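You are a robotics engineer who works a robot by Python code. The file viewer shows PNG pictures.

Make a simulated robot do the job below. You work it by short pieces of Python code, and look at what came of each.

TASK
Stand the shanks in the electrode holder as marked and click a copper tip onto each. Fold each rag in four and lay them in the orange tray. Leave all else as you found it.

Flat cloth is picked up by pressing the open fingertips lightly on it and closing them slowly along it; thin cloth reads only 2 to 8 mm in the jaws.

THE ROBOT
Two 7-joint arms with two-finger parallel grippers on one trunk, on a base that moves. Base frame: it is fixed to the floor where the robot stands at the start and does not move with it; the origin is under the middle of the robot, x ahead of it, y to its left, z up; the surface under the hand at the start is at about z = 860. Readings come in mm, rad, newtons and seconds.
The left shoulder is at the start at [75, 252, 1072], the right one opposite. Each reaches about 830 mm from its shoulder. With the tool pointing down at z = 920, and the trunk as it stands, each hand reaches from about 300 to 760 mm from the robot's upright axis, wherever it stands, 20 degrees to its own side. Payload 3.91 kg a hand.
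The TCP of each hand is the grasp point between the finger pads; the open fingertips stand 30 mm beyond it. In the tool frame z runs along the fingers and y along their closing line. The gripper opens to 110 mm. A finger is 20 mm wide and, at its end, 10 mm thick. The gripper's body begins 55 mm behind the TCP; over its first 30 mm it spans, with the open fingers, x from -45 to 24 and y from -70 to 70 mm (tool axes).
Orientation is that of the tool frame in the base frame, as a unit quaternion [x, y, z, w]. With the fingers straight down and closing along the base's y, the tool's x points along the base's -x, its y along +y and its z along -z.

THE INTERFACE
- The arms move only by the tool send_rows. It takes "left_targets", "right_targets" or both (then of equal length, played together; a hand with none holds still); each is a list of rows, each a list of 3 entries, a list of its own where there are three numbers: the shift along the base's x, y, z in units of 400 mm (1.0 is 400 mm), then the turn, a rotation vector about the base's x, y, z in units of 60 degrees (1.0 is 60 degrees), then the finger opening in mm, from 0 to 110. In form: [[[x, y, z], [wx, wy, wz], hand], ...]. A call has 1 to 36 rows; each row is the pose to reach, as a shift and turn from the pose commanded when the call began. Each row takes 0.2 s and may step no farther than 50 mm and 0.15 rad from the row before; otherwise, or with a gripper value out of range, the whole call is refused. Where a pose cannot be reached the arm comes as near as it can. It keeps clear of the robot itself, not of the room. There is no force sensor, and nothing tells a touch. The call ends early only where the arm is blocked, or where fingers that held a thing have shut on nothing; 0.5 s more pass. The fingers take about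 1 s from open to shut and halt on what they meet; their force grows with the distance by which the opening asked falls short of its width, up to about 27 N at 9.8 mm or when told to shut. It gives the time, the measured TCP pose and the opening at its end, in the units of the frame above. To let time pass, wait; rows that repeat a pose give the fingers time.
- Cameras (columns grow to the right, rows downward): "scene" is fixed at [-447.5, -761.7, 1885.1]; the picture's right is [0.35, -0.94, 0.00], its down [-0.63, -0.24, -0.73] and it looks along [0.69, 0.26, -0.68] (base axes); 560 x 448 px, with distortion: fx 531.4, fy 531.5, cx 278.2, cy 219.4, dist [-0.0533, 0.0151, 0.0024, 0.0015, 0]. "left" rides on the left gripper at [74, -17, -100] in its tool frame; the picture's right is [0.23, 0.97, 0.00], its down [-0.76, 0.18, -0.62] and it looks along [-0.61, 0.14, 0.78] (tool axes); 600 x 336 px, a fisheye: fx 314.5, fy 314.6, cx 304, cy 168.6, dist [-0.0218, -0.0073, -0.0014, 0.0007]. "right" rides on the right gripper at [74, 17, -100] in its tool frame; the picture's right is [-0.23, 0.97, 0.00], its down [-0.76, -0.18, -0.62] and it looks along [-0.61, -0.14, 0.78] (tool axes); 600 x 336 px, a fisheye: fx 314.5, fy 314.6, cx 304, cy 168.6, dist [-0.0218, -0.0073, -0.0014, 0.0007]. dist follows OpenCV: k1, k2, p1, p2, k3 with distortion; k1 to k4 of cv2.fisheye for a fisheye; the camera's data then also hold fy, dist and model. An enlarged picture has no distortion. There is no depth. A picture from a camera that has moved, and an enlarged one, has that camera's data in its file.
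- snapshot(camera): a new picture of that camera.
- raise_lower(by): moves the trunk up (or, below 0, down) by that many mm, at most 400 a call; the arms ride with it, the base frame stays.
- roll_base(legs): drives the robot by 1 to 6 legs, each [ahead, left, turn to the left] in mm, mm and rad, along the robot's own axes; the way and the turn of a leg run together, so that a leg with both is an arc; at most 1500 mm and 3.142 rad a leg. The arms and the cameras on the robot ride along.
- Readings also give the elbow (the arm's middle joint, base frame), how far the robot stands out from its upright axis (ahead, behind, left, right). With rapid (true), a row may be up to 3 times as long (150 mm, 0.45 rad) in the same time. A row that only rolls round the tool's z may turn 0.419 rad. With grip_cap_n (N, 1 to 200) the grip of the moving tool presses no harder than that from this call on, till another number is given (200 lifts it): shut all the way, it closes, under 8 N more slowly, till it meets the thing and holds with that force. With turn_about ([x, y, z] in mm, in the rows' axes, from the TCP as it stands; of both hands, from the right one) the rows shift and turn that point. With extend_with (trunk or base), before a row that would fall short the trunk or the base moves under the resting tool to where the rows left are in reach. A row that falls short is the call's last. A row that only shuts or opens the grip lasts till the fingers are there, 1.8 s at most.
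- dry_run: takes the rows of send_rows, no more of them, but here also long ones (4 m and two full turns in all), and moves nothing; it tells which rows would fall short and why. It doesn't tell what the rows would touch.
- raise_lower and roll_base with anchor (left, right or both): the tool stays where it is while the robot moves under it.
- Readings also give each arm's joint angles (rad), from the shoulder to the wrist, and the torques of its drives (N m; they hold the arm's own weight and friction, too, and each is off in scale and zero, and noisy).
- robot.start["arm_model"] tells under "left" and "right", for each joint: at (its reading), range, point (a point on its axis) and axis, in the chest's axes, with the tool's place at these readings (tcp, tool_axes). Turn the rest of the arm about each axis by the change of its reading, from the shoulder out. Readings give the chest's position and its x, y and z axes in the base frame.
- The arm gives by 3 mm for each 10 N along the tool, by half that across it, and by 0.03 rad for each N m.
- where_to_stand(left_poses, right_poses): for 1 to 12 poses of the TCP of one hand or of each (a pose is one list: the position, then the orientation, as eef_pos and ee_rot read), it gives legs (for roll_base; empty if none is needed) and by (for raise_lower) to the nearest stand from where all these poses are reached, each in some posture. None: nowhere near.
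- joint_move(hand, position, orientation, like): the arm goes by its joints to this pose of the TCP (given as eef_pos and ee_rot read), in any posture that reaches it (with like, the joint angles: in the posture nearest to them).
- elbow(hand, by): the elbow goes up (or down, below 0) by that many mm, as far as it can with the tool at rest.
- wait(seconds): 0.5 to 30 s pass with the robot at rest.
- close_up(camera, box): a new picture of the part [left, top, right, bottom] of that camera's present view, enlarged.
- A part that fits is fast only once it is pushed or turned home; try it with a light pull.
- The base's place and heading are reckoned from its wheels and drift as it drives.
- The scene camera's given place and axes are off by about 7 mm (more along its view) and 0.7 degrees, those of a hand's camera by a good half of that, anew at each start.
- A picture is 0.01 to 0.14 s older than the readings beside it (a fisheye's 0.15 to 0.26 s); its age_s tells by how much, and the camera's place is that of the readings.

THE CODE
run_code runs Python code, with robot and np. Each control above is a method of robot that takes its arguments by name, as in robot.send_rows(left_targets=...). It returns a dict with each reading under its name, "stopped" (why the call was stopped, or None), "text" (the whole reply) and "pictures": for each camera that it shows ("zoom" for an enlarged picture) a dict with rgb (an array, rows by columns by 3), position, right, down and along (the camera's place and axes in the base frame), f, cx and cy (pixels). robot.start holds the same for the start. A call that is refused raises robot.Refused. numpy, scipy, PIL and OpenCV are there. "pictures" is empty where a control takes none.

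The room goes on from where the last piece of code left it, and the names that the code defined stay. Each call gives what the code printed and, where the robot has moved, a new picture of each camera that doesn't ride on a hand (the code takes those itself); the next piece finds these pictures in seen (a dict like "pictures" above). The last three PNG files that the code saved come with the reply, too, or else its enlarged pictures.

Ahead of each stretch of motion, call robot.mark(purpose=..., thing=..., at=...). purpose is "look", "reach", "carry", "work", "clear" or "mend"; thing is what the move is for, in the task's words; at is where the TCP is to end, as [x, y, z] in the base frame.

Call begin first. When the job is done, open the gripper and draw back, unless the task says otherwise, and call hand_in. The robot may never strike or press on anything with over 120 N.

Request:
begin()

```text
The code runs in /workdir/runs/start0.
t: 0.0
left_eef_pos: [473.1, 39.9, 1057.5]
left_ee_rot: [-0.003, 1.0, 0.003, -0.004]
left_opening: 110.2
left_joint angles: [2.512, 0.316, -1.536, 1.62, -1.189, 1.71, -1.801]
left_joint torques: [17.48, 0.17, 7.55, -3.13, 0.18, -0.11, 0.04]
left_elbow: [376.9, 326.8, 1195.9]
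right_eef_pos: [399.2, -383.8, 1033.7]
right_ee_rot: [-0.001, 1.0, 0.0, -0.004]
right_opening: 110.2
right_joint angles: [0.36, 2.065, 0.401, 2.056, 2.086, -1.504, 0.611]
right_joint torques: [8.89, 9.32, 7.36, -3.51, 0.03, -0.13, 0.06]
right_elbow: [135.0, -539.0, 1232.0]
trunk travel left (down, up): [-335.0, 179.0]
robot x, y, heading: [-0.1, -1.3, 0.002]
stands out: [520.0, 310.0, 390.0, 620.0]
chest position: [58.5, 0.1, 1082.5]
chest axes: [[0.8513, 0.0, -0.5247], [0.0, 1.0, 0.0], [0.5247, 0.0, 0.8513]]
at 0 s; pictures: scene
```

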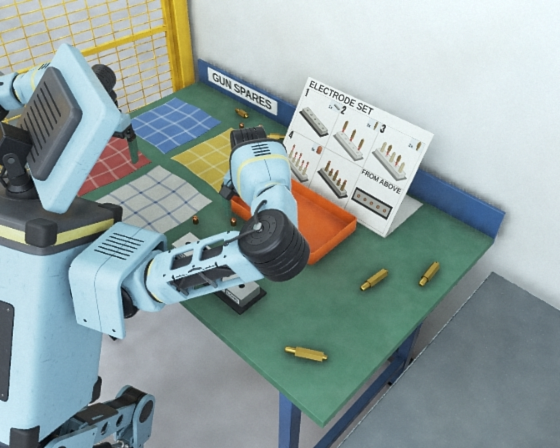

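```python
from PIL import Image
import cv2, os
print(robot.start.keys())
print(robot.start['arm_model'])
def save(p,name):
    Image.fromarray(p['rgb']).save(name)
r=robot.close_up(camera='scene',box=[270,65,440,245]); save(r['pictures']['zoom'],'card.png'); print({k:v for k,v in r['pictures']['zoom'].items() if k!='rgb'}, r['pictures']['zoom']['rgb'].shape)
rl=robot.snapshot(camera='left'); rr=robot.snapshot(camera='right')
L0=rl['pictures']['left'];R0=rr['pictures']['right']
save(L0,'l.png');save(R0,'r.png')
print({k:v for k,v in L0.items() if k!='rgb'})
print(rl['text'])
```

```text
dict_keys(['stopped', 'text', 't', 'left_eef_pos', 'left_ee_rot', 'left_opening', 'left_joint angles', 'left_joint torques', 'left_elbow', 'right_eef_pos', 'right_ee_rot', 'right_opening', 'right_joint angles', 'right_joint torques', 'right_elbow', 'trunk travel left (down, up)', 'robot x, y, heading', 'stands out', 'chest position', 'chest axes', 'pictures', 'arm_model'])
{'left': {'at': [2.51066, 0.31556, -1.53589, 1.61914, -1.18805, 1.71095, -1.80048], 'range': [[-1.15192, 2.96706], [-0.40143, 2.56563], [-2.56563, 2.56563], [0.03491, 2.51327], [-2.86234, 2.86234], [-2.00713, 2.00713], [-3.00197, 3.00197]], 'point': [[20.0, 182.0, 0.0], [20.0, 252.0, 0.0], [76.0, 283.0, 76.6], [211.3, 326.8, 263.6], [240.8, 240.0, 309.9], [267.5, 38.6, 358.8], [296.0, 39.0, 311.7]], 'axis': [[0.0, -1.0, 0.0], [-0.8075, 0.0, 0.5899], [-0.5608, -0.3104, -0.7676], [0.8134, -0.0332, -0.5808], [-0.1275, 0.9639, -0.2336], [0.8303, 0.2326, 0.5064], [-0.5193, -0.0066, 0.8545]], 'slides': [False, False, False, False, False, False, False], 'tcp': [366.1, 39.9, 196.4], 'tool_axes': [[-0.8545, -0.005, -0.5194], [-0.0077, 1.0, 0.003], [0.5193, 0.0066, -0.8545]]}, 'right': {'at': [0.36041, 2.06525, 0.40143, 2.05652,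 2.08654, -1.50465, 0.61174], 'range': [[-1.15192, 2.96706], [-0.40143, 2.56563], [-2.56563, 2.56563], [0.03491, 2.51327], [-2.86234, 2.86234], [-2.00713, 2.00713], [-3.00197, 3.00197]], 'point': [[20.0, -182.0, 0.0], [20.0, -252.0, 0.0], [3.3, -339.9, 44.3], [-13.5, -539.4, 167.2], [64.5, -503.6, 223.8], [217.5, -383.6, 299.9], [245.9, -383.6, 252.8]], 'axis': [[0.0, -1.0, 0.0], [-0.9358, 0.0, -0.3526], [-0.1673, -0.8803, 0.444], [-0.6513, 0.4368, 0.6205], [0.7326, 0.5749, 0.3644], [0.493, -0.8173, 0.2981], [0.5166, -0.0007, -0.8562]], 'slides': [False, False, False, False, False, False, False], 'tcp': [315.7, -383.7, 137.2], 'tool_axes': [[-0.8562, -0.0024, -0.5166], [-0.0017, 1.0, -0.0018], [0.5166, -0.0007, -0.8562]]}}
{'position': array([-447.5, -761.7, 1885.1]), 'right': array([ 0.3539, -0.9353,  0.    ]), 'down': array([-0.6344, -0.2401, -0.7348]), 'along': array([ 0.6872,  0.26  , -0.6783]), 'f': 1302.8, 'cx': 90.0, 'cy': 382.5, 'age_s': 0.097} (445, 560, 3)
{'position': array([ 400.6,   22.6, 1157.4]), 'right': array([-0.2327,  0.9725,  0.0081]), 'down': array([0.7649, 0.178 , 0.619 ]), 'along': array([ 0.6005,  0.1502, -0.7854]), 'f': 314.5, 'cx': 304.0, 'cy': 168.6, 'fy': 314.6, 'dist': array([-0.0218, -0.0073, -0.0014,  0.0007]), 'model': 'fisheye', 'age_s': 0.248}
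taken
at 0 s; pictures: card.png, l.png, r.png
```

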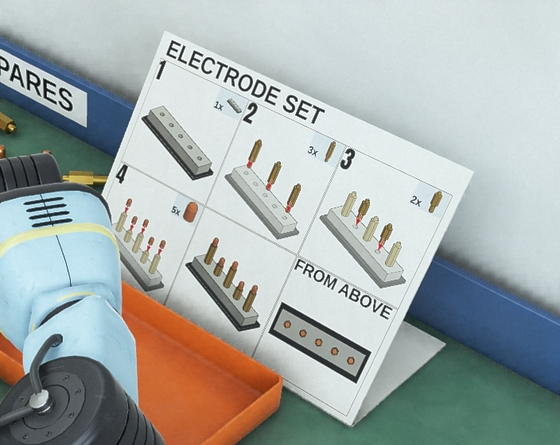

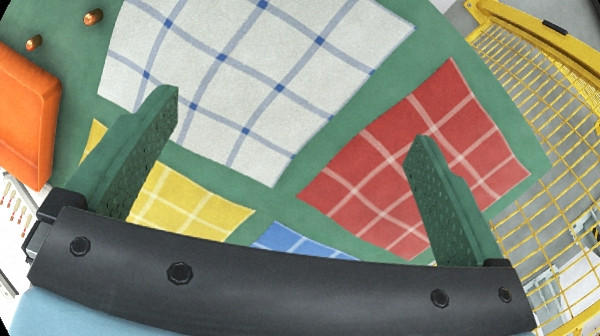

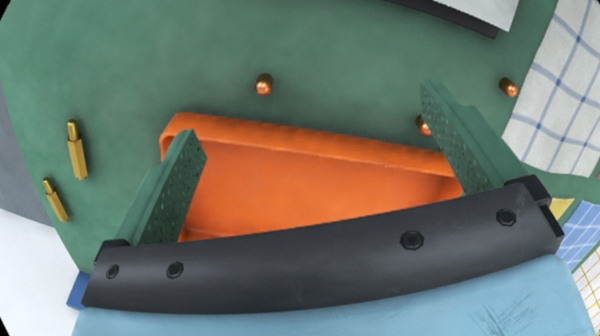

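```python
Z={}
def zoom(cam,box,name):
    r=robot.close_up(camera=cam,box=box); p=r['pictures']['zoom']; save(p,name); Z[name]=p; return p
zoom('scene',[295,80,385,165],'c1.png')
zoom('scene',[345,110,435,190],'c2.png')
zoom('scene',[285,135,405,235],'c3.png')
```

```text
at 0 s; pictures: c1.png, c2.png, c3.png
```

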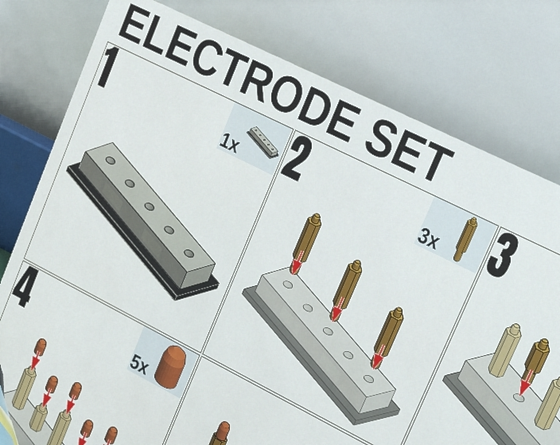

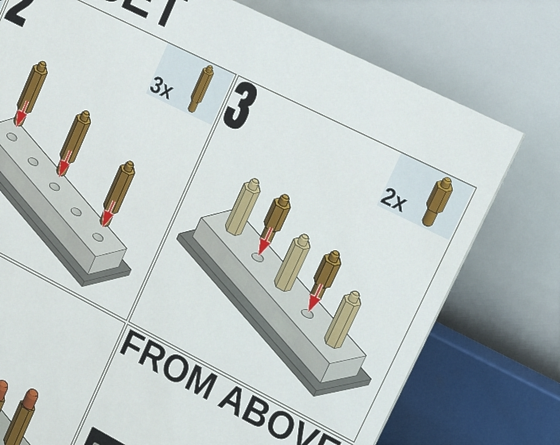

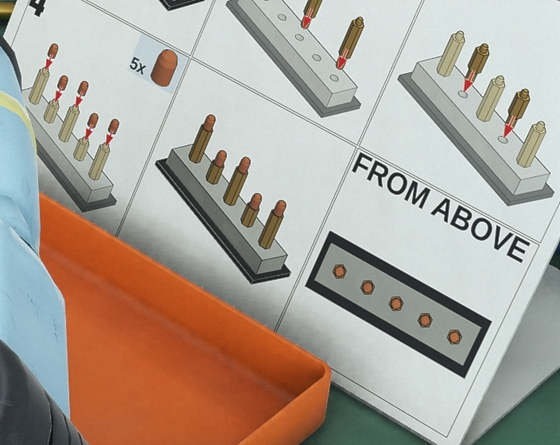

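```python
zoom('scene',[160,205,290,320],'h.png')
zoom('scene',[270,240,470,390],'sh.png')
zoom('scene',[60,80,300,270],'rags.png')
```

```text
at 0 s; pictures: h.png, sh.png, rags.png
```

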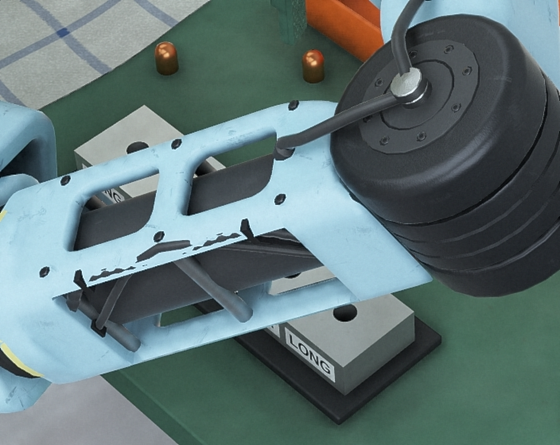

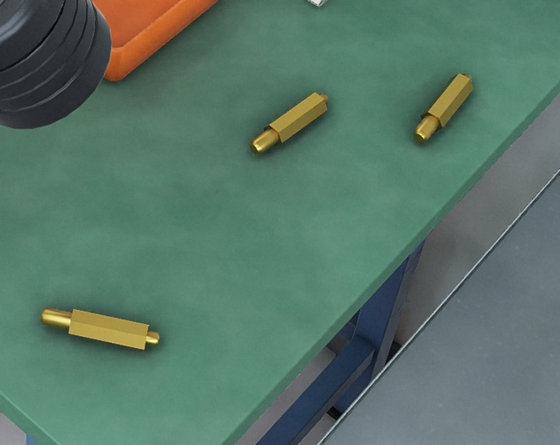

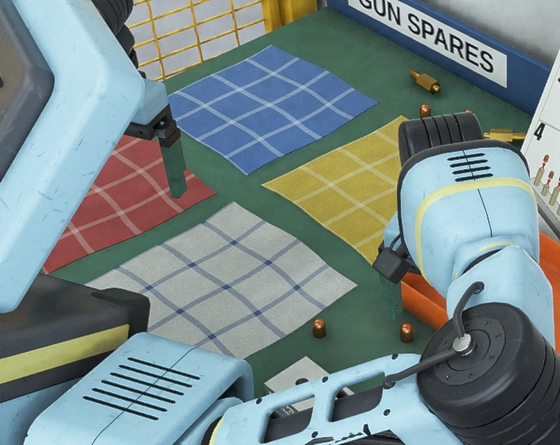

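```python
from scipy.spatial.transform import Rotation as Rot
def camR(p): return np.array([p['right'],p['down'],p['along']],float)
def proj(p,X):
    X=np.asarray(X,float); sh=X.shape[:-1]
    c=(X.reshape(-1,3)-np.array(p['position']))@camR(p).T
    fx=p['f']; fy=p.get('fy',fx)
    if p.get('model')=='fisheye':
        r=np.hypot(c[:,0],c[:,1]); th=np.arctan2(r,c[:,2]); k=p['dist']
        td=th*(1+k[0]*th**2+k[1]*th**4+k[2]*th**6+k[3]*th**8)
        s=td/np.maximum(r,1e-9); x=c[:,0]*s;y=c[:,1]*s
    else:
        x=c[:,0]/c[:,2];y=c[:,1]/c[:,2]
        if 'dist' in p and p['dist'] is not None:
            k1,k2,p1,p2,k3=p['dist']; r2=x*x+y*y; g=1+k1*r2+k2*r2**2+k3*r2**3
            x,y=x*g+2*p1*x*y+p2*(r2+2*x*x), y*g+p1*(r2+2*y*y)+2*p2*x*y
        x=np.where(c[:,2]>0,x,1e4)
    return np.stack([x*fx+p['cx'],y*fy+p['cy']],-1).reshape(sh+(2,))
def ray(p,uv):
    fx=p['f']; fy=p.get('fy',fx)
    x=(uv[0]-p['cx'])/fx;y=(uv[1]-p['cy'])/fy
    if p.get('model')=='fisheye':
        td=np.hypot(x,y); th=td;k=p['dist']
        for i in range(20): th=td/(1+k[0]*th**2+k[1]*th**4+k[2]*th**6+k[3]*th**8)
        s=np.sin(th)/max(td,1e-9); c=np.array([x*s,y*s,np.cos(th)])
    else:
        if 'dist' in p and p['dist'] is not None:
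            K=np.array([[fx,0,p['cx']],[0,fy,p['cy']],[0,0,1]])
            x,y=cv2.undistortPoints(np.array([[uv]],float),K,np.array(p['dist'],float))[0,0]
        c=np.array([x,y,1.])
    d=c@camR(p); return d/np.linalg.norm(d)
def hit(p,uv,z=860):
    d=ray(p,uv);o=np.array(p['position'],float); return o+d*(z-o[2])/d[2]
def tri(obs):
    A=np.zeros((3,3));b=np.zeros(3)
    for p,uv in obs:
        d=ray(p,uv);M=np.eye(3)-np.outer(d,d);A+=M;b+=M@np.array(p['position'],float)
    X=np.linalg.solve(A,b)
    return X,[np.linalg.norm(np.cross(X-np.array(p['position']),ray(p,uv))) for p,uv in obs]
def ortho(p,x0,x1,y0,y1,z=860,s=1.,name=None,grid=50):
    # up = +x, left = +y
    xs=np.arange(x1,x0,-1/s); ys=np.arange(y1,y0,-1/s)
    X=np.stack([np.repeat(xs[:,None],len(ys),1),np.repeat(ys[None],len(xs),0),np.full((len(xs),len(ys)),z)],-1)
    uv=proj(p,X).astype(np.float32)
    im=cv2.remap(p['rgb'],uv[...,0],uv[...,1],cv2.INTER_CUBIC)
    if grid:
        ov=im.copy()
        for x in np.arange(np.ceil(x0/grid)*grid,x1,grid):
            v=int(round((x1-x)*s)); cv2.line(ov,(0,v),(im.shape[1],v),(255,255,255),1)
        for y in np.arange(np.ceil(y0/grid)*grid,y1,grid):
            u=int(round((y1-y)*s)); cv2.line(ov,(u,0),(u,im.shape[0]),(255,255,255),1)
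        im=cv2.addWeighted(im,.75,ov,.25,0)
        for x in np.arange(np.ceil(x0/grid)*grid,x1,grid):
            v=int(round((x1-x)*s)); cv2.putText(im,str(int(x)),(0,v),0,.38,(255,0,255),1)
        for y in np.arange(np.ceil(y0/grid)*grid,y1,grid):
            u=int(round((y1-y)*s)); cv2.putText(im,str(int(y)),(u-12,10),0,.38,(255,0,255),1)
    if name: Image.fromarray(im).save(name)
    return im
S0=robot.start['pictures']['scene']
print({k:v for k,v in S0.items() if k!='rgb'})
ortho(S0,100,900,-850,550,name='o.png',s=0.9)
ortho(L0,200,800,-400,500,name='ol.png',s=1.1)
ortho(R0,150,750,-850,0,name='or.png',s=1.1)
```

```text
{'position': array([-447.5, -761.7, 1885.1]), 'right': array([ 0.3539, -0.9353,  0.    ]), 'down': array([-0.6344, -0.2401, -0.7348]), 'along': array([ 0.6872,  0.26  , -0.6783]), 'f': 531.4, 'cx': 278.2, 'cy': 219.4, 'fy': 531.5, 'dist': array([-0.0533,  0.0151,  0.0024,  0.0015,  0.    ]), 'model': 'radial', 'age_s': 0.097}
at 0 s; pictures: o.png, ol.png, or.png
```

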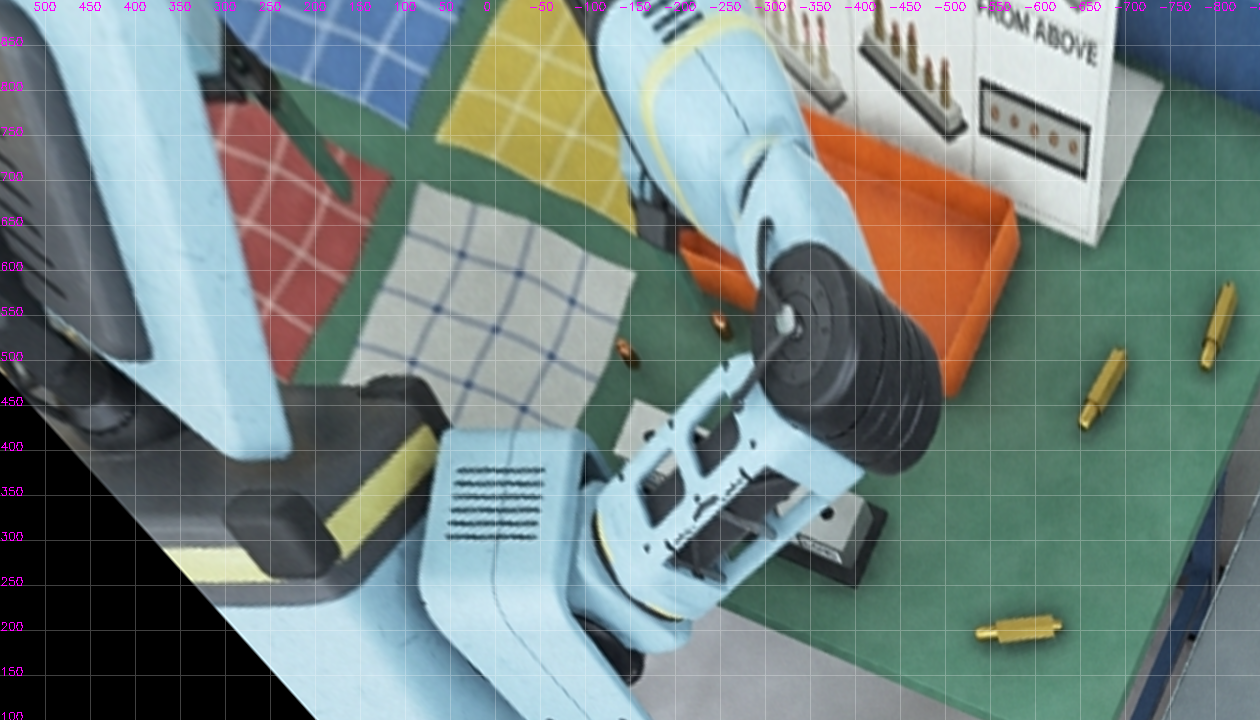

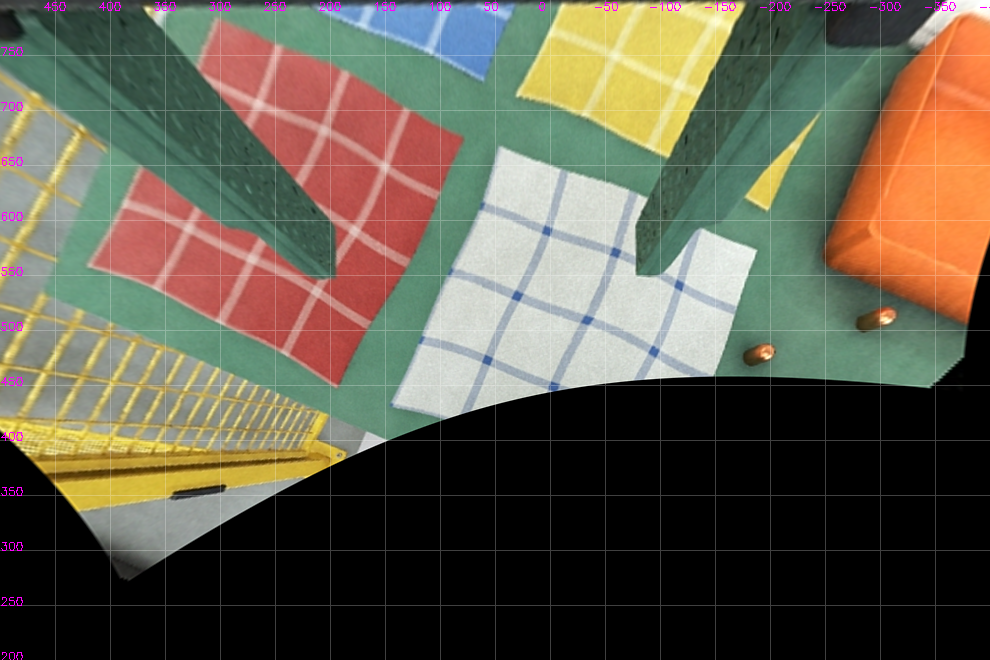

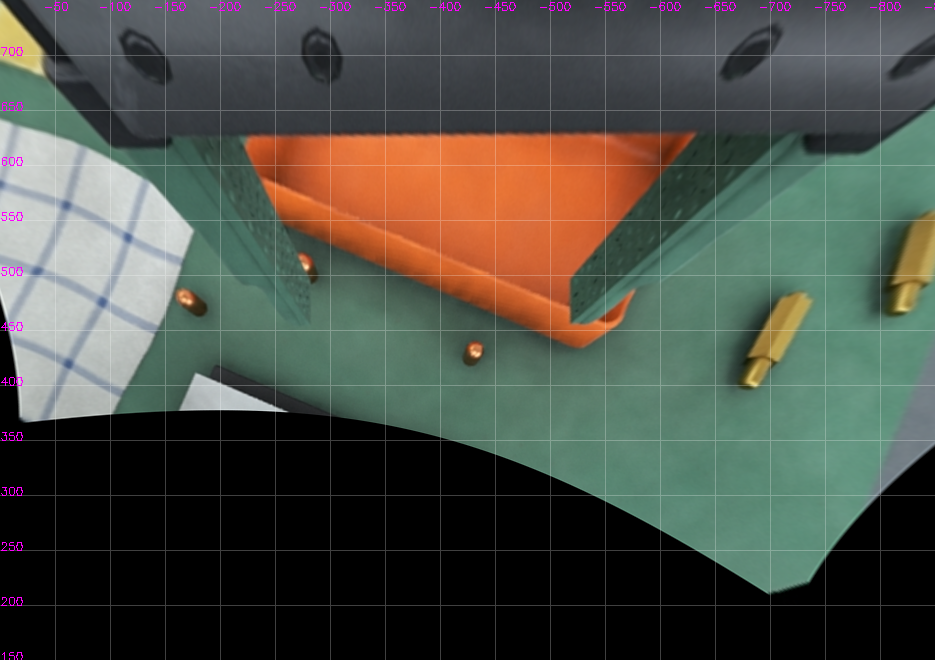

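```python
zoom('scene',[210,90,305,166],'far.png')
zoom('scene',[0,224,280,448],'base.png')
zoom('scene',[230,240,490,448],'legs.png')
```

```text
at 0 s; pictures: far.png, base.png, legs.png
```

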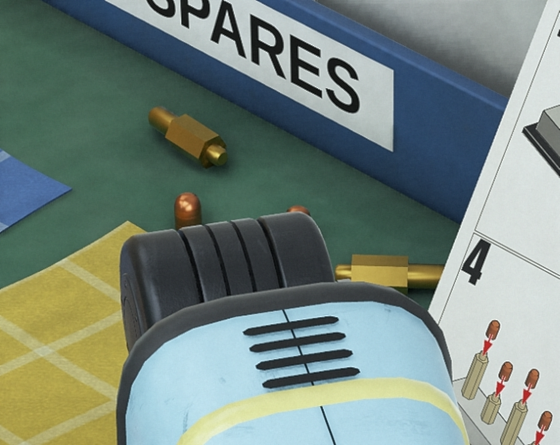

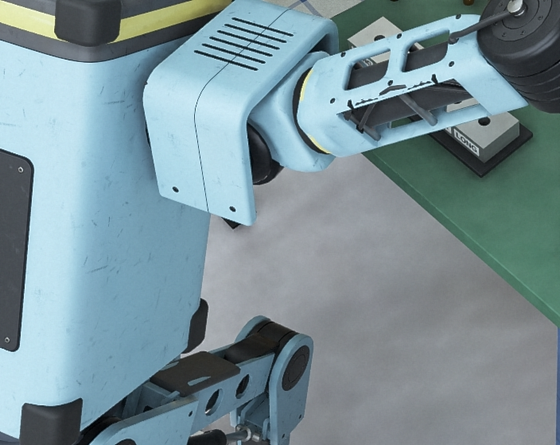

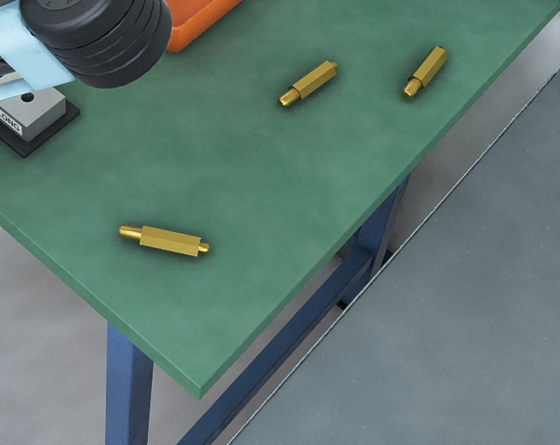

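```python
def mosaic(cam,boxes):
    return [robot.close_up(camera=cam,box=list(map(int,b)))['pictures']['zoom'] for b in boxes]
def tiles(x0,y0,x1,y1,nx,ny,m=6,W=600,H=336):
    out=[]
    for i in range(nx):
        for j in range(ny):
            out.append([max(0,x0+(x1-x0)*i/nx-m),max(0,y0+(y1-y0)*j/ny-m),min(W,x0+(x1-x0)*(i+1)/nx+m),min(H,y0+(y1-y0)*(j+1)/ny+m)])
    return out
def orthoM(ps,x0,x1,y0,y1,z=860,s=1.,name=None,grid=50):
    xs=np.arange(x1,x0,-1/s); ys=np.arange(y1,y0,-1/s)
    X=np.stack([np.repeat(xs[:,None],len(ys),1),np.repeat(ys[None],len(xs),0),np.full((len(xs),len(ys)),z)],-1)
    im=np.zeros(X.shape[:2]+(3,),np.uint8); best=np.zeros(X.shape[:2])
    for p in ps:
        uv=proj(p,X).astype(np.float32); h,w=p['rgb'].shape[:2]
        d=np.minimum(np.minimum(uv[...,0],w-1-uv[...,0]),np.minimum(uv[...,1],h-1-uv[...,1]))
        d=np.where(d>0,d*(0.001 if 'model' in p else 1),0)
        t=cv2.remap(p['rgb'],uv[...,0],uv[...,1],cv2.INTER_CUBIC)
        m=d>best; im[m]=t[m]; best[m]=d[m]
    if grid:
        ov=im.copy()
        for x in np.arange(np.ceil(x0/grid)*grid,x1,grid):
            v=int(round((x1-x)*s)); cv2.line(ov,(0,v),(im.shape[1],v),(255,255,255),1)
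        for y in np.arange(np.ceil(y0/grid)*grid,y1,grid):
            u=int(round((y1-y)*s)); cv2.line(ov,(u,0),(u,im.shape[0]),(255,255,255),1)
        im=cv2.addWeighted(im,.8,ov,.2,0)
        for x in np.arange(np.ceil(x0/grid)*grid,x1,grid):
            v=int(round((x1-x)*s)); cv2.putText(im,str(int(x)),(0,v),0,.38,(255,0,255),1)
        for y in np.arange(np.ceil(y0/grid)*grid,y1,grid):
            u=int(round((y1-y)*s)); cv2.putText(im,str(int(y)),(u-12,10),0,.38,(255,0,255),1)
    if name: Image.fromarray(im).save(name)
    return im
MS0=mosaic('scene',tiles(70,80,510,430,4,4,W=560,H=448))
ML0=mosaic('left',tiles(0,0,600,270,3,2))
MR0=mosaic('right',tiles(0,0,600,270,3,2))
orthoM(MS0,50,1200,-950,550,name='o.png',s=0.9)
orthoM(ML0+[L0],380,850,-400,500,name='ol.png',s=1.4)
orthoM(MR0+[R0],200,700,-900,0,name='or.png',s=1.4)
```

```text
at 0 s; pictures: o.png, ol.png, or.png
```

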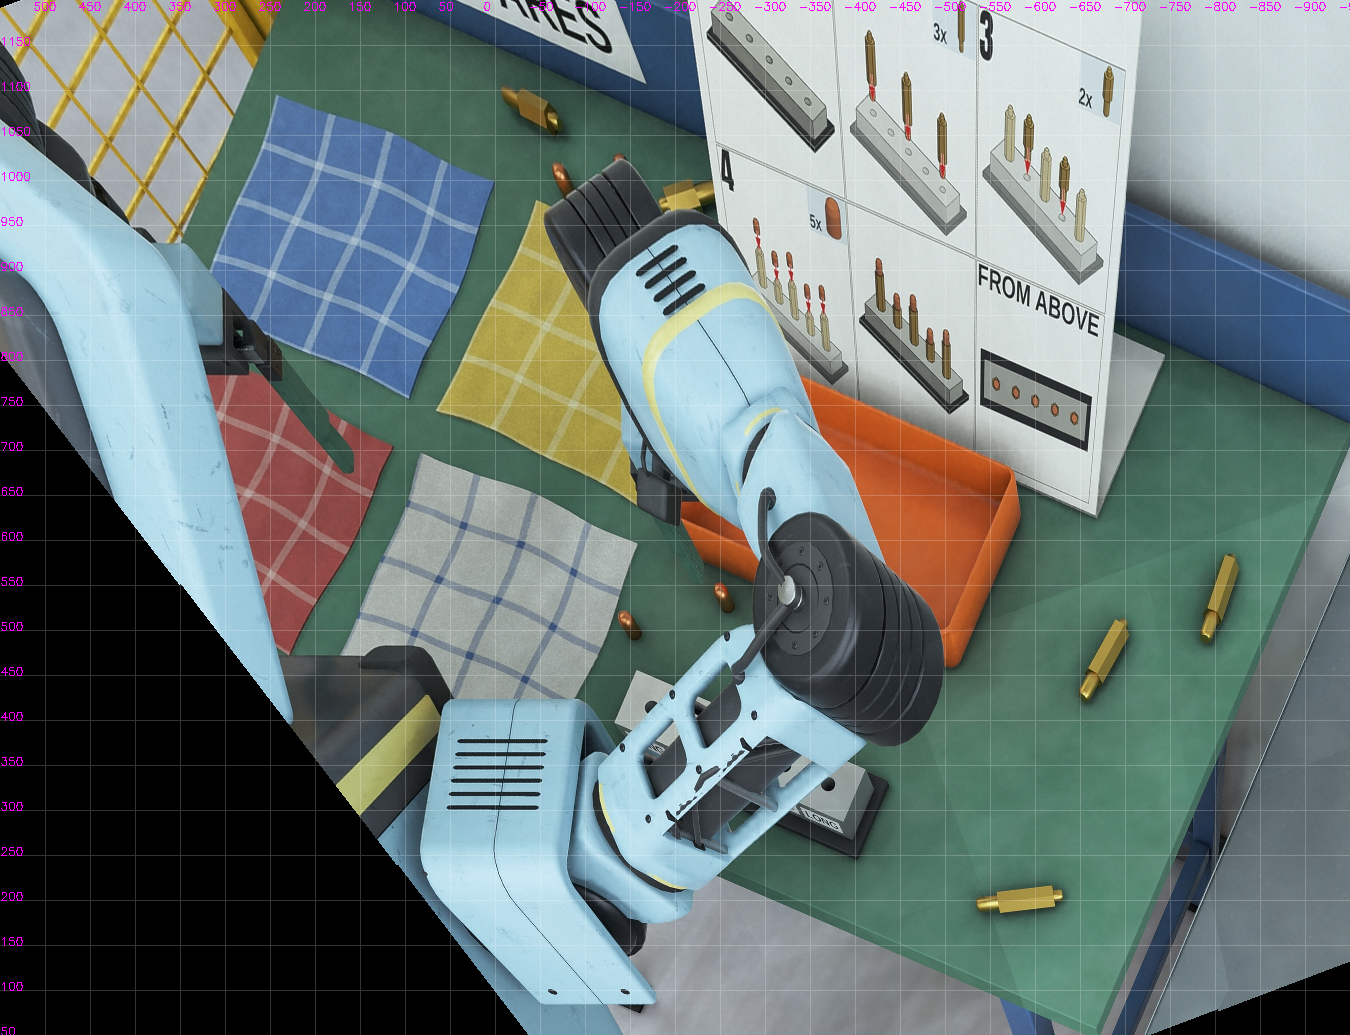

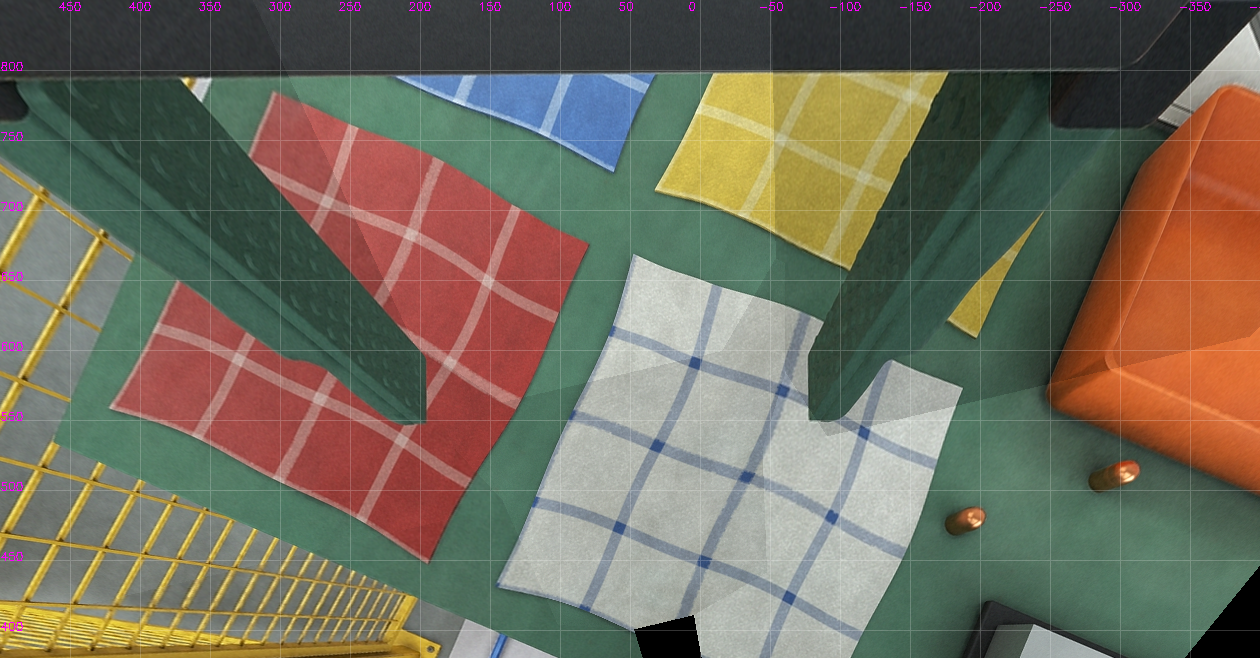

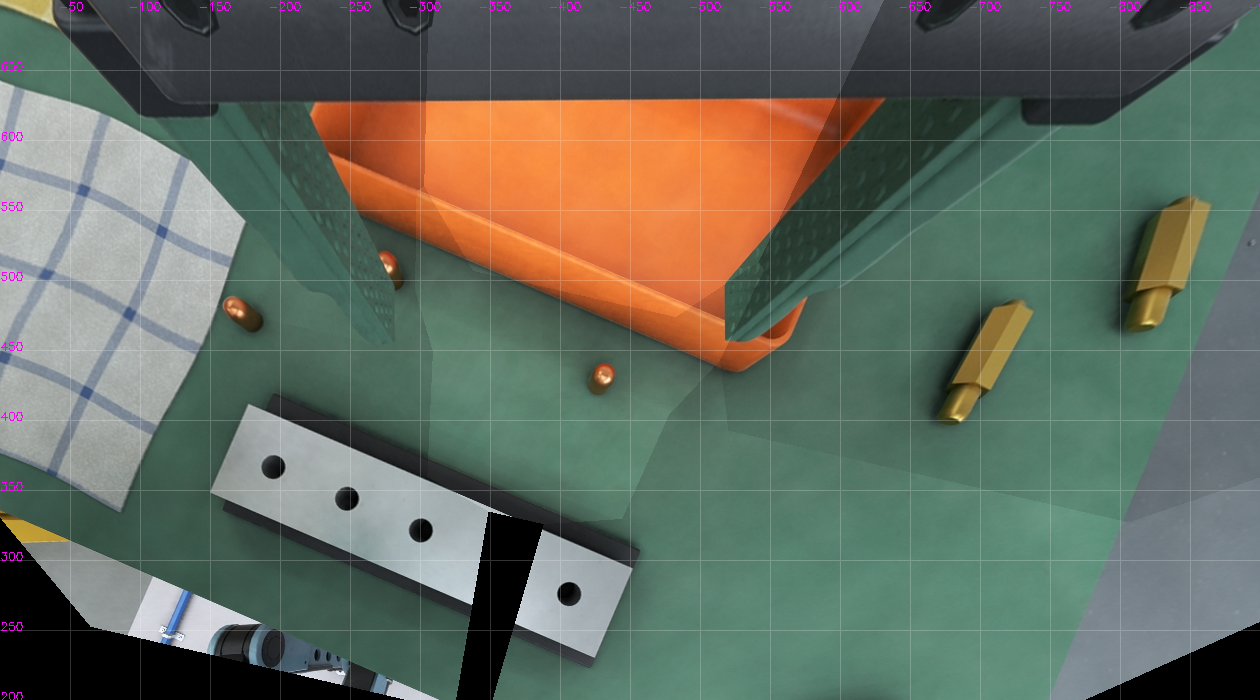

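```python
from scipy.optimize import least_squares
def oS(u,v): return np.array([1200-v/.9,550-u/.9,860])
def oL(u,v): return np.array([850-v/1.4,500-u/1.4,860])
def oR(u,v): return np.array([700-v/1.4,0-u/1.4,860])
# (scene, left, right, z offset)
pts=[((464,528),(695,362),None,2),((521,545),(783,390),(84,190),2),((574,573),(864,432),(162,231),2),
((439,580),(657,446),None,2),((497,600),(746,477),(47,274),2),((552,627),(832,517),(129,314),2),
((414,633),(619,528),None,2),((469,656),(705,562),(7,357),2),((525,684),(790,598),(87,393),2),
((421,454),(634,254),None,2),((637,544),(962,388),None,2),((392,447),(589,245),None,2),((290,654),(429,562),None,2),
((409,398),(614,171),None,2),((437,409),(655,190),None,2),
((1086,696),None,(951,418),12),((1209,639),None,(1141,326),12),((828,785),None,(569,594),45),((651,707),None,(273,467),45),((637,670),(1033,625),(249,404),45)]
def corr(p,w,t):
    q=dict(p); R=Rot.from_rotvec(w).as_matrix()
    for k in('right','down','along'): q[k]=R@np.array(p[k])
    q['position']=np.array(p['position'])+t; return q
def res(x):
    w,t,zt,zh=x[:3],x[3:6],x[6],x[7]
    cs=[corr(S0,w,t),corr(L0,x[8:11],x[11:14]),corr(R0,x[14:17],x[17:20])]
    out=list(w/0.012)+list(t/7)+[(zt-860)/5,(zh-45)/15]+list(x[8:11]/.007)+list(x[11:14]/4)+list(x[14:17]/.007)+list(x[17:20]/4)
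    for s,l,r,dz in pts:
        z=zt+(zh if dz==45 else dz)
        P=[hit(cs[0],proj(S0,oS(*s)),z)]
        if l: P.append(hit(cs[1],proj(L0,oL(*l)),z))
        if r: P.append(hit(cs[2],proj(R0,oR(*r)),z))
        for q in P[1:]: out+=list((q-P[0])[:2]/1.5)
    return np.array(out)
x0=np.zeros(20);x0[6]=860;x0[7]=45
sol=least_squares(res,x0,x_scale=np.array([.01]*3+[5]*5+([.01]*3+[5]*3)*2));np.set_printoptions(precision=3,suppress=True,linewidth=160);print(sol.x);print(sol.fun[20:]*1.5)
SW,ST=sol.x[:3],sol.x[3:6]
def sc(p): return corr(p,SW,ST)
orthoM([sc(p) for p in MS0],0,1150,-950,550,z=sol.x[6]+2,name='o.png',s=0.9);
```

```text
[ -0.011   0.009  -0.002   2.416  -1.099  -3.504 858.591  38.932   0.001  -0.002  -0.003  -1.395   1.84   -1.77    0.     -0.002  -0.      0.606  -1.481
   3.816]
[ 3.108  1.123  0.815  0.182  0.318 -0.068  0.565 -0.044  0.307  0.524 -0.122  0.777 -1.241  0.193 -0.919  0.202 -1.091 -1.404 -1.225  0.076 -0.788  0.387
 -0.681 -1.33  -0.252 -1.718  3.47  -1.157  3.493  0.678  0.726 -1.471 -0.358 -1.166  0.013 -0.704 -0.811  1.324 -0.279  0.199 -2.389  1.167 -0.682 -0.552
  0.893  0.788 -0.496 -0.36  -1.252 -0.029 -0.74   1.665 -0.271  0.669]
at 0 s; pictures: o.png
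```

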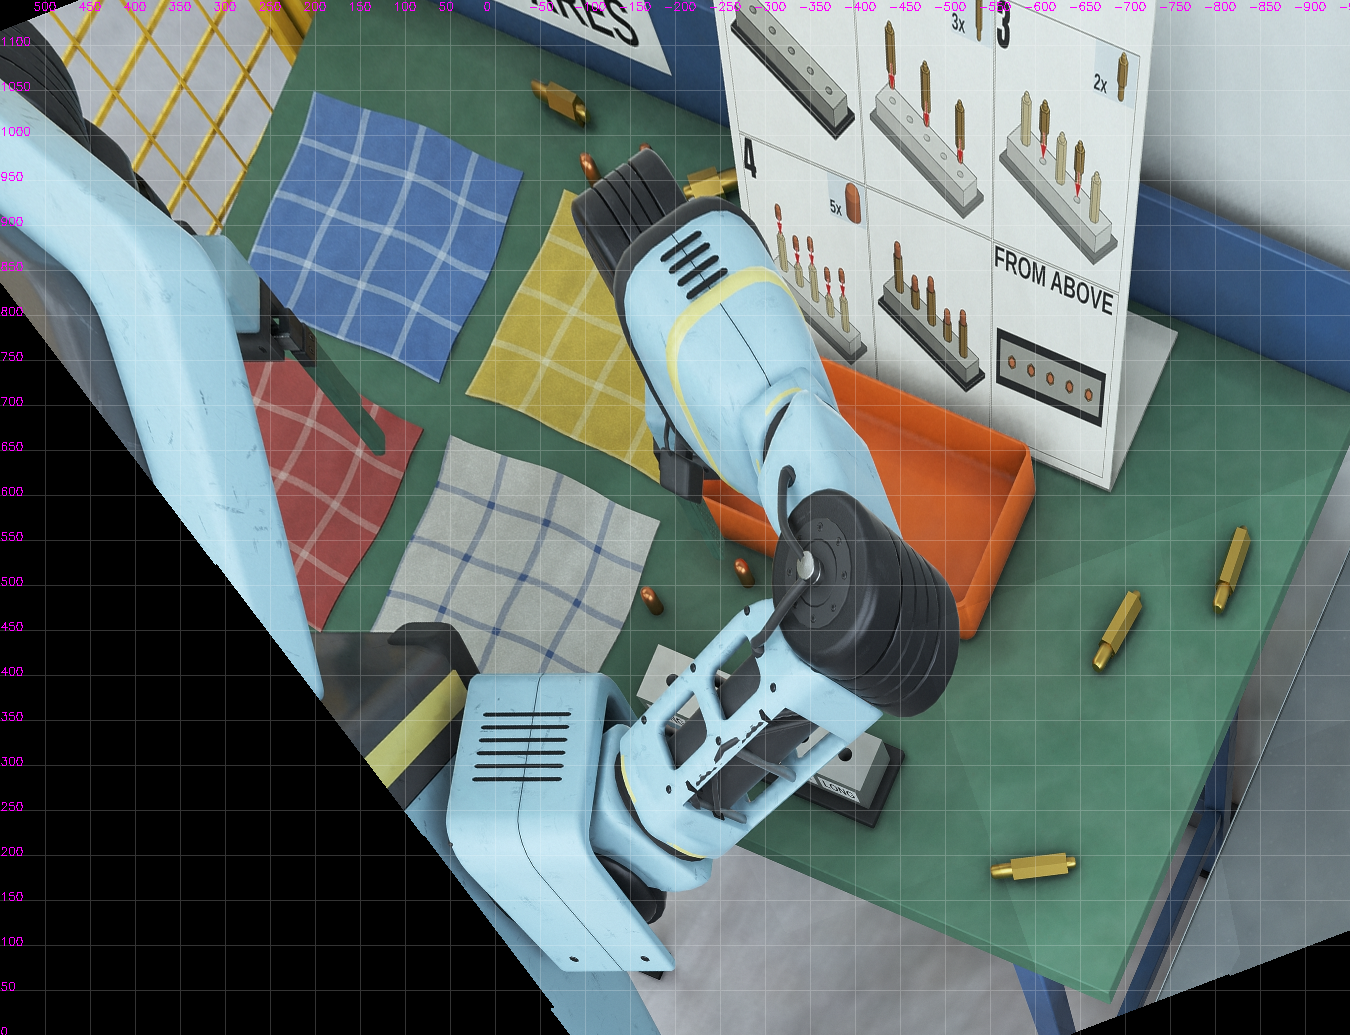

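```python
zb=Z['base.png']
def hitplane(p,uv,n,d):
    r=ray(p,uv);o=np.array(p['position'],float);n=np.array(n,float); return o+r*(d-o@n)/(r@n)
for y in(-50,-80,-110): print('knee',y,hitplane(sc(zb),(295,367),[0,1,0],y),hitplane(sc(zb),(313,350),[0,1,0],y),'torso low',hitplane(sc(zb),(205,305),[0,1,0],y-40))
for b,n in (([300,0,600,40],'a.png'),([100,0,450,20],'b.png')):
    p=zoom('right',b,n); print(p['rgb'].shape,p['f'],p['cx'],p['cy'],p['along'])
p=zoom('right',[0,0,600,150],'c.png');print(p['rgb'].shape,p['f'],p['cx'],p['cy'],p['along'])
def Rz(a): return Rot.from_rotvec([0,0,np.radians(a)])
DOWN=Rot.from_quat([0,1,0,0])
def q(r): return list(map(float,r.as_quat()))
for P in ([1020,-80,890],[1040,200,890],[930,-240,890]):
    print(P,robot.where_to_stand(left_poses=[P+q(Rz(-22)*DOWN)])['text'])
    print(P,robot.where_to_stand(right_poses=[P+q(Rz(-22)*DOWN)])['text'])
```

```text
knee -50 [201.472 -50.    173.55 ] [252.811 -50.    141.65 ] torso low [ 56.919 -90.    641.981]
knee -80 [174.26  -80.    245.437] [223.438 -80.    214.88 ] torso low [  34.535 -120.     697.255]
knee -110 [ 147.048 -110.     317.325] [ 194.065 -110.     288.11 ] torso low [  12.151 -150.     752.529]
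(600, 600, 3) 277.9 3.8 595.8 [ 0.599 -0.141 -0.788]
(600, 600, 3) 409.2 365.4 556.4 [ 0.599 -0.141 -0.788]
(600, 600, 3) 139.9 299.8 299.8 [ 0.599 -0.141 -0.788]
[1020, -80, 890] legs: [[225.0, 75.0, 0.0], [0.0, 0.0, -1.047]]
by: 100.0
[1020, -80, 890] legs: [[1050.0, 675.0, 0.0]]
by: 0.0
[1040, 200, 890] legs: [[225.0, 150.0, 0.0], [0.0, 0.0, -1.047]]
by: 0.0
[1040, 200, 890] legs: [[825.0, 825.0, 0.0]]
by: 0.0
[930, -240, 890] legs: [[150.0, -75.0, 0.0], [0.0, 0.0, -1.047]]
by: 100.0
[930, -240, 890] legs: [[225.0, 150.0, 0.0], [0.0, 0.0, 0.262]]
by: 0.0
at 0 s; pictures: scene, a.png, b.png, c.png
```

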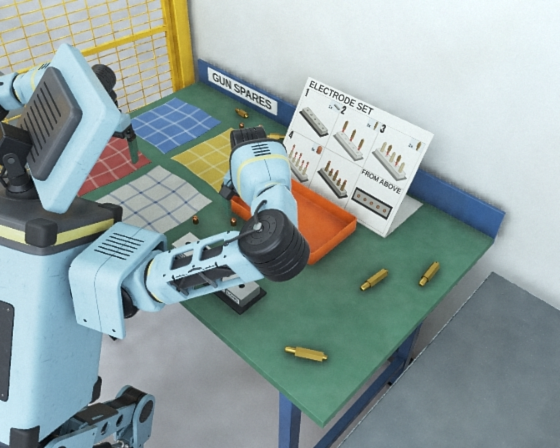

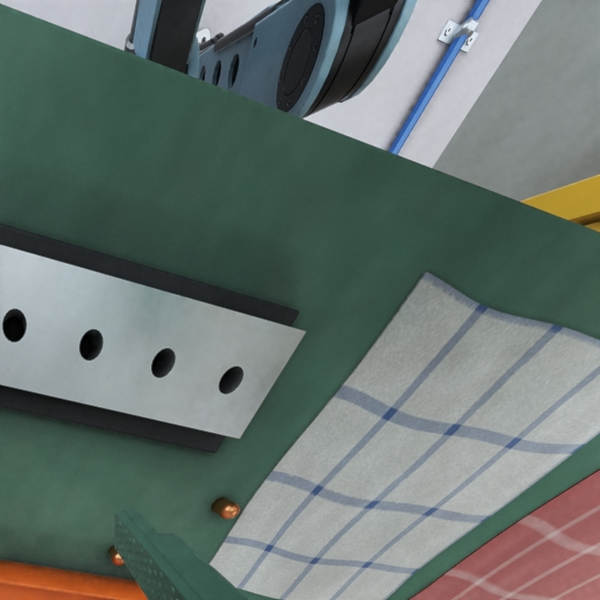

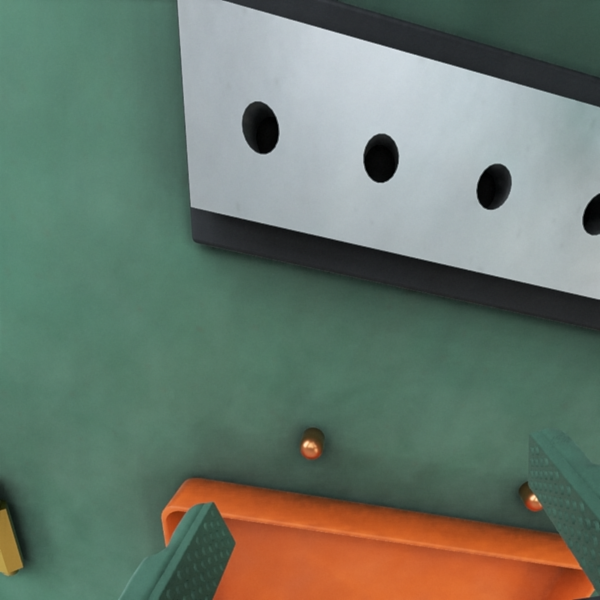

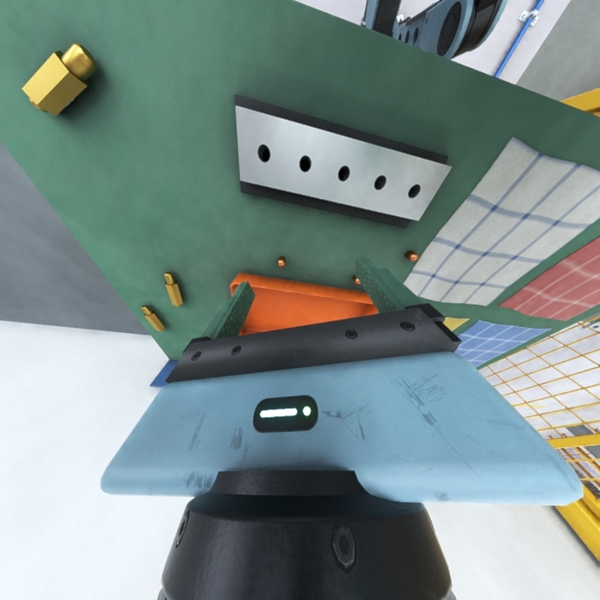

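```python
def zoomat(cam,P,half,name,ref=None):
    if ref is None: ref=robot.snapshot(camera=cam)['pictures'][cam]
    uv=proj(ref,np.array(P,float)); h,w=ref['rgb'].shape[:2]
    b=[max(0,uv[0]-half),max(0,uv[1]-half),min(w,uv[0]+half),min(h,uv[1]+half)]
    return zoom(cam,[int(round(v)) for v in b],name)
ZT=858.6
Ss=sc(S0)
ps=[sc(zoomat('scene',P,45,'t.png',Ss)) for P in ([185,-595,870],[470,-750,870],[980,-150,870])]
a=orthoM(ps[:1],140,230,-680,-530,z=ZT+12,s=4,grid=10)
b=orthoM(ps[1:2],370,580,-870,-640,z=ZT+12,s=4,grid=10,name='b.png')
c=orthoM(ps[2:],890,1080,-310,-20,z=ZT+12,s=4,grid=20,name='c.png')
Image.fromarray(a).save('a.png')
```

```text
at 0 s; pictures: b.png, c.png, a.png
```

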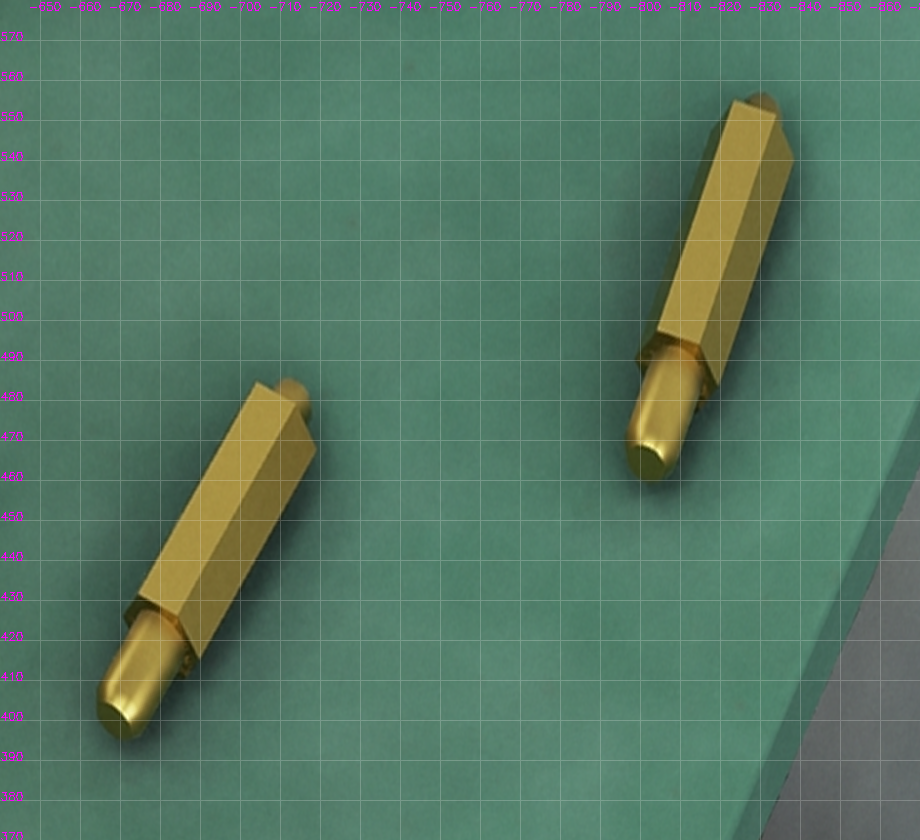

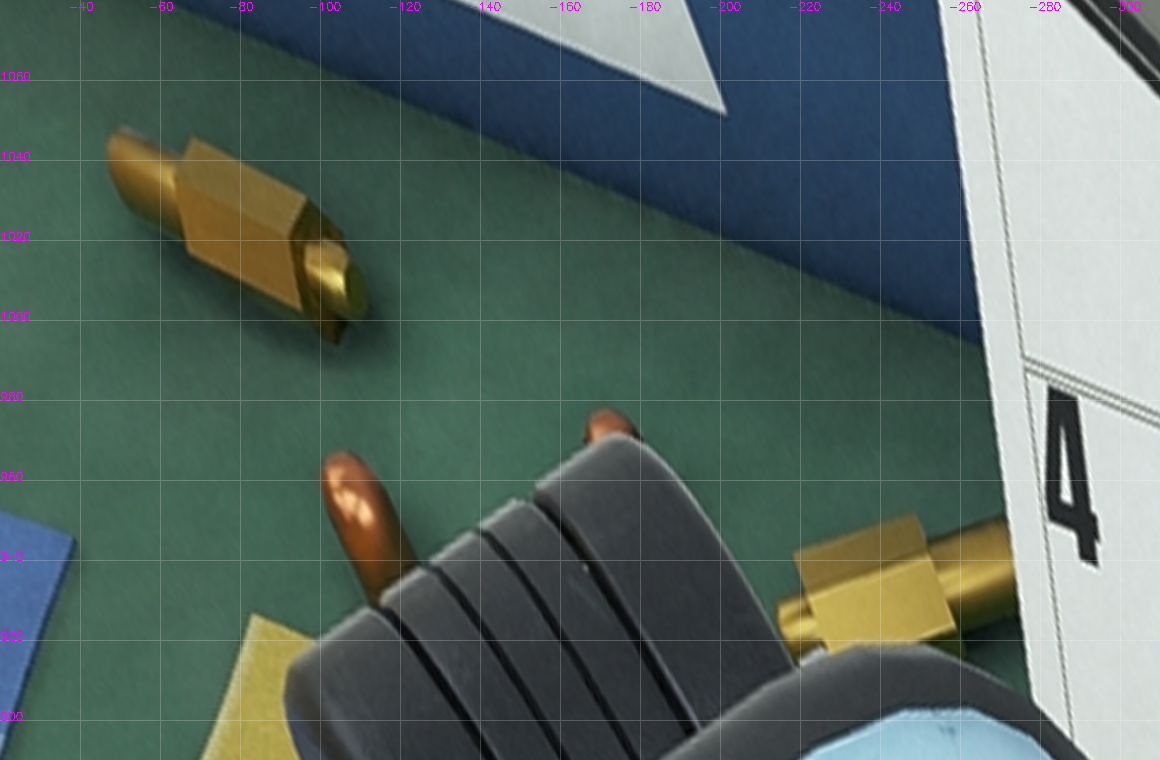

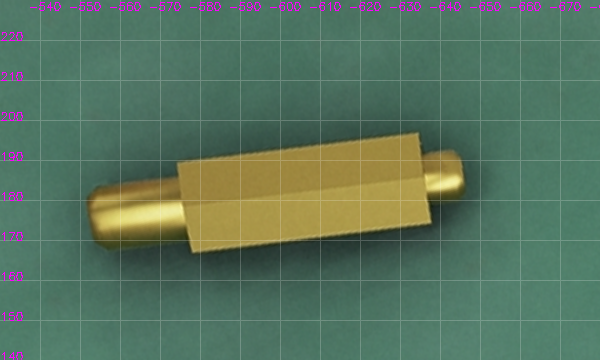

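```python
AM=robot.start['arm_model']
def rodr(a,t):
    K=np.array([[0,-a[2],a[1]],[a[2],0,-a[0]],[-a[1],a[0],0]]); return np.eye(3)+np.sin(t)*K+(1-np.cos(t))*K@K
MOD={h:dict(at=np.array(AM[h]['at']),rng=np.array(AM[h]['range']),pt=np.array(AM[h]['point']),ax=np.array(AM[h]['axis'])/np.linalg.norm(AM[h]['axis'],axis=1)[:,None],tcp=np.array(AM[h]['tcp']),R=Rot.from_matrix(np.array(AM[h]['tool_axes']).T).as_matrix()) for h in AM}
def fk(h,qq,full=False):
    m=MOD[h];R=np.eye(3);t=np.zeros(3);P=[];A=[]
    for i in range(7):
        P.append(R@m['pt'][i]+t);A.append(R@m['ax'][i])
        r=rodr(m['ax'][i],qq[i]-m['at'][i]); t=R@(m['pt'][i]-r@m['pt'][i])+t; R=R@r
    p=R@m['tcp']+t;Rt=R@m['R']
    return (p,Rt,np.array(P),np.array(A)) if full else (p,Rt)
def ik(h,p,R,q0,it=60,mg=0.08):
    m=MOD[h];qq=np.array(q0,float);lo=m['rng'][:,0]+mg;hi=m['rng'][:,1]-mg
    for k in range(it):
        pp,RR,P,A=fk(h,qq,True)
        e=np.r_[(p-pp)/300,Rot.from_matrix(R@RR.T).as_rotvec()]
        if np.linalg.norm(e)<1e-3: break
        J=np.r_[np.cross(A,pp-P).T/300,A.T]
        n=np.linalg.norm(e); e=e*min(1,.5/n)
        w=np.ones(7)
        for _ in range(2):
            Jw=J*w; dq=w*(Jw.T@np.linalg.solve(Jw@Jw.T+2e-3*np.eye(6),e))
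            bad=((qq<=lo)&(dq<0))|((qq>=hi)&(dq>0))
            if not bad.any():break
            w[bad]=0
        qq=np.clip(qq+dq,lo,hi)
    pp,RR=fk(h,qq); return qq,np.linalg.norm(p-pp)+300*np.linalg.norm(Rot.from_matrix(R@RR.T).as_rotvec())
st=robot.start
C0=np.array(st['chest position']);CA0=np.array(st['chest axes']).T
for h in MOD:
    p,R,P,A=fk(h,st[h+'_joint angles'],True); print(h,C0+CA0@p,st[h+'_eef_pos']); print((C0+P@CA0.T)); print(np.linalg.norm(P[3]-P[1]),np.linalg.norm(P[5]-P[3]),np.linalg.norm(p-P[5]),np.linalg.norm(p-P[6]))
r=robot.dry_run(right_targets=[[[0.5,0,-0.3],[0,0,0],110],[[0.9,0,-0.3],[0,0,0],110],[[1.2,0,-0.3],[0,0,0],110]]);print(r)
```

```text
left [ 473.318   40.012 1058.042] [473.1, 39.9, 1057.5]
[[  75.526  182.1   1072.006]
 [  75.526  252.1   1072.006]
 [ 163.33   283.142 1107.945]
 [ 376.495  327.043 1196.421]
 [ 425.84   240.22  1220.401]
 [ 474.121   38.796 1248.031]
 [ 473.806   39.172 1192.98 ]]
334.17912890056 308.6757518207518 189.99318408304583 134.9403942487201
right [ 399.457 -383.781 1033.445] [399.2, -383.8, 1033.7]
[[  75.526 -181.9   1072.006]
 [  75.526 -251.9   1072.006]
 [  84.568 -339.812 1118.456]
 [ 134.792 -539.348 1231.815]
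 [ 230.921 -503.617 1239.029]
 [ 401.174 -383.732 1223.478]
 [ 400.653 -383.717 1168.48 ]]
334.1808651609992 308.6161547633948 190.0382593120883 135.03855005145755
{'stopped': None, 'text': 'right hand would fall short: row 2, 3 (row 2: joint 2 at its end (1 is at the shoulder); short by 85.0 mm and 0.0 rad; no clear posture reaches the last pose from here; it does with the base 300.0 mm ahead and 0.0 to the left; with extend_with the robot looks for a place from which the rows are in reach)', 'right hand would fall short': 'row 2, 3 (row 2: joint 2 at its end (1 is at the shoulder); short by 85.0 mm and 0.0 rad; no clear posture reaches the last pose from here; it does with the base 300.0 mm ahead and 0.0 to the left; with extend_with the robot looks for a place from which the rows are in reach)', 'pictures': {}}
at 0 s; pictures: scene
```

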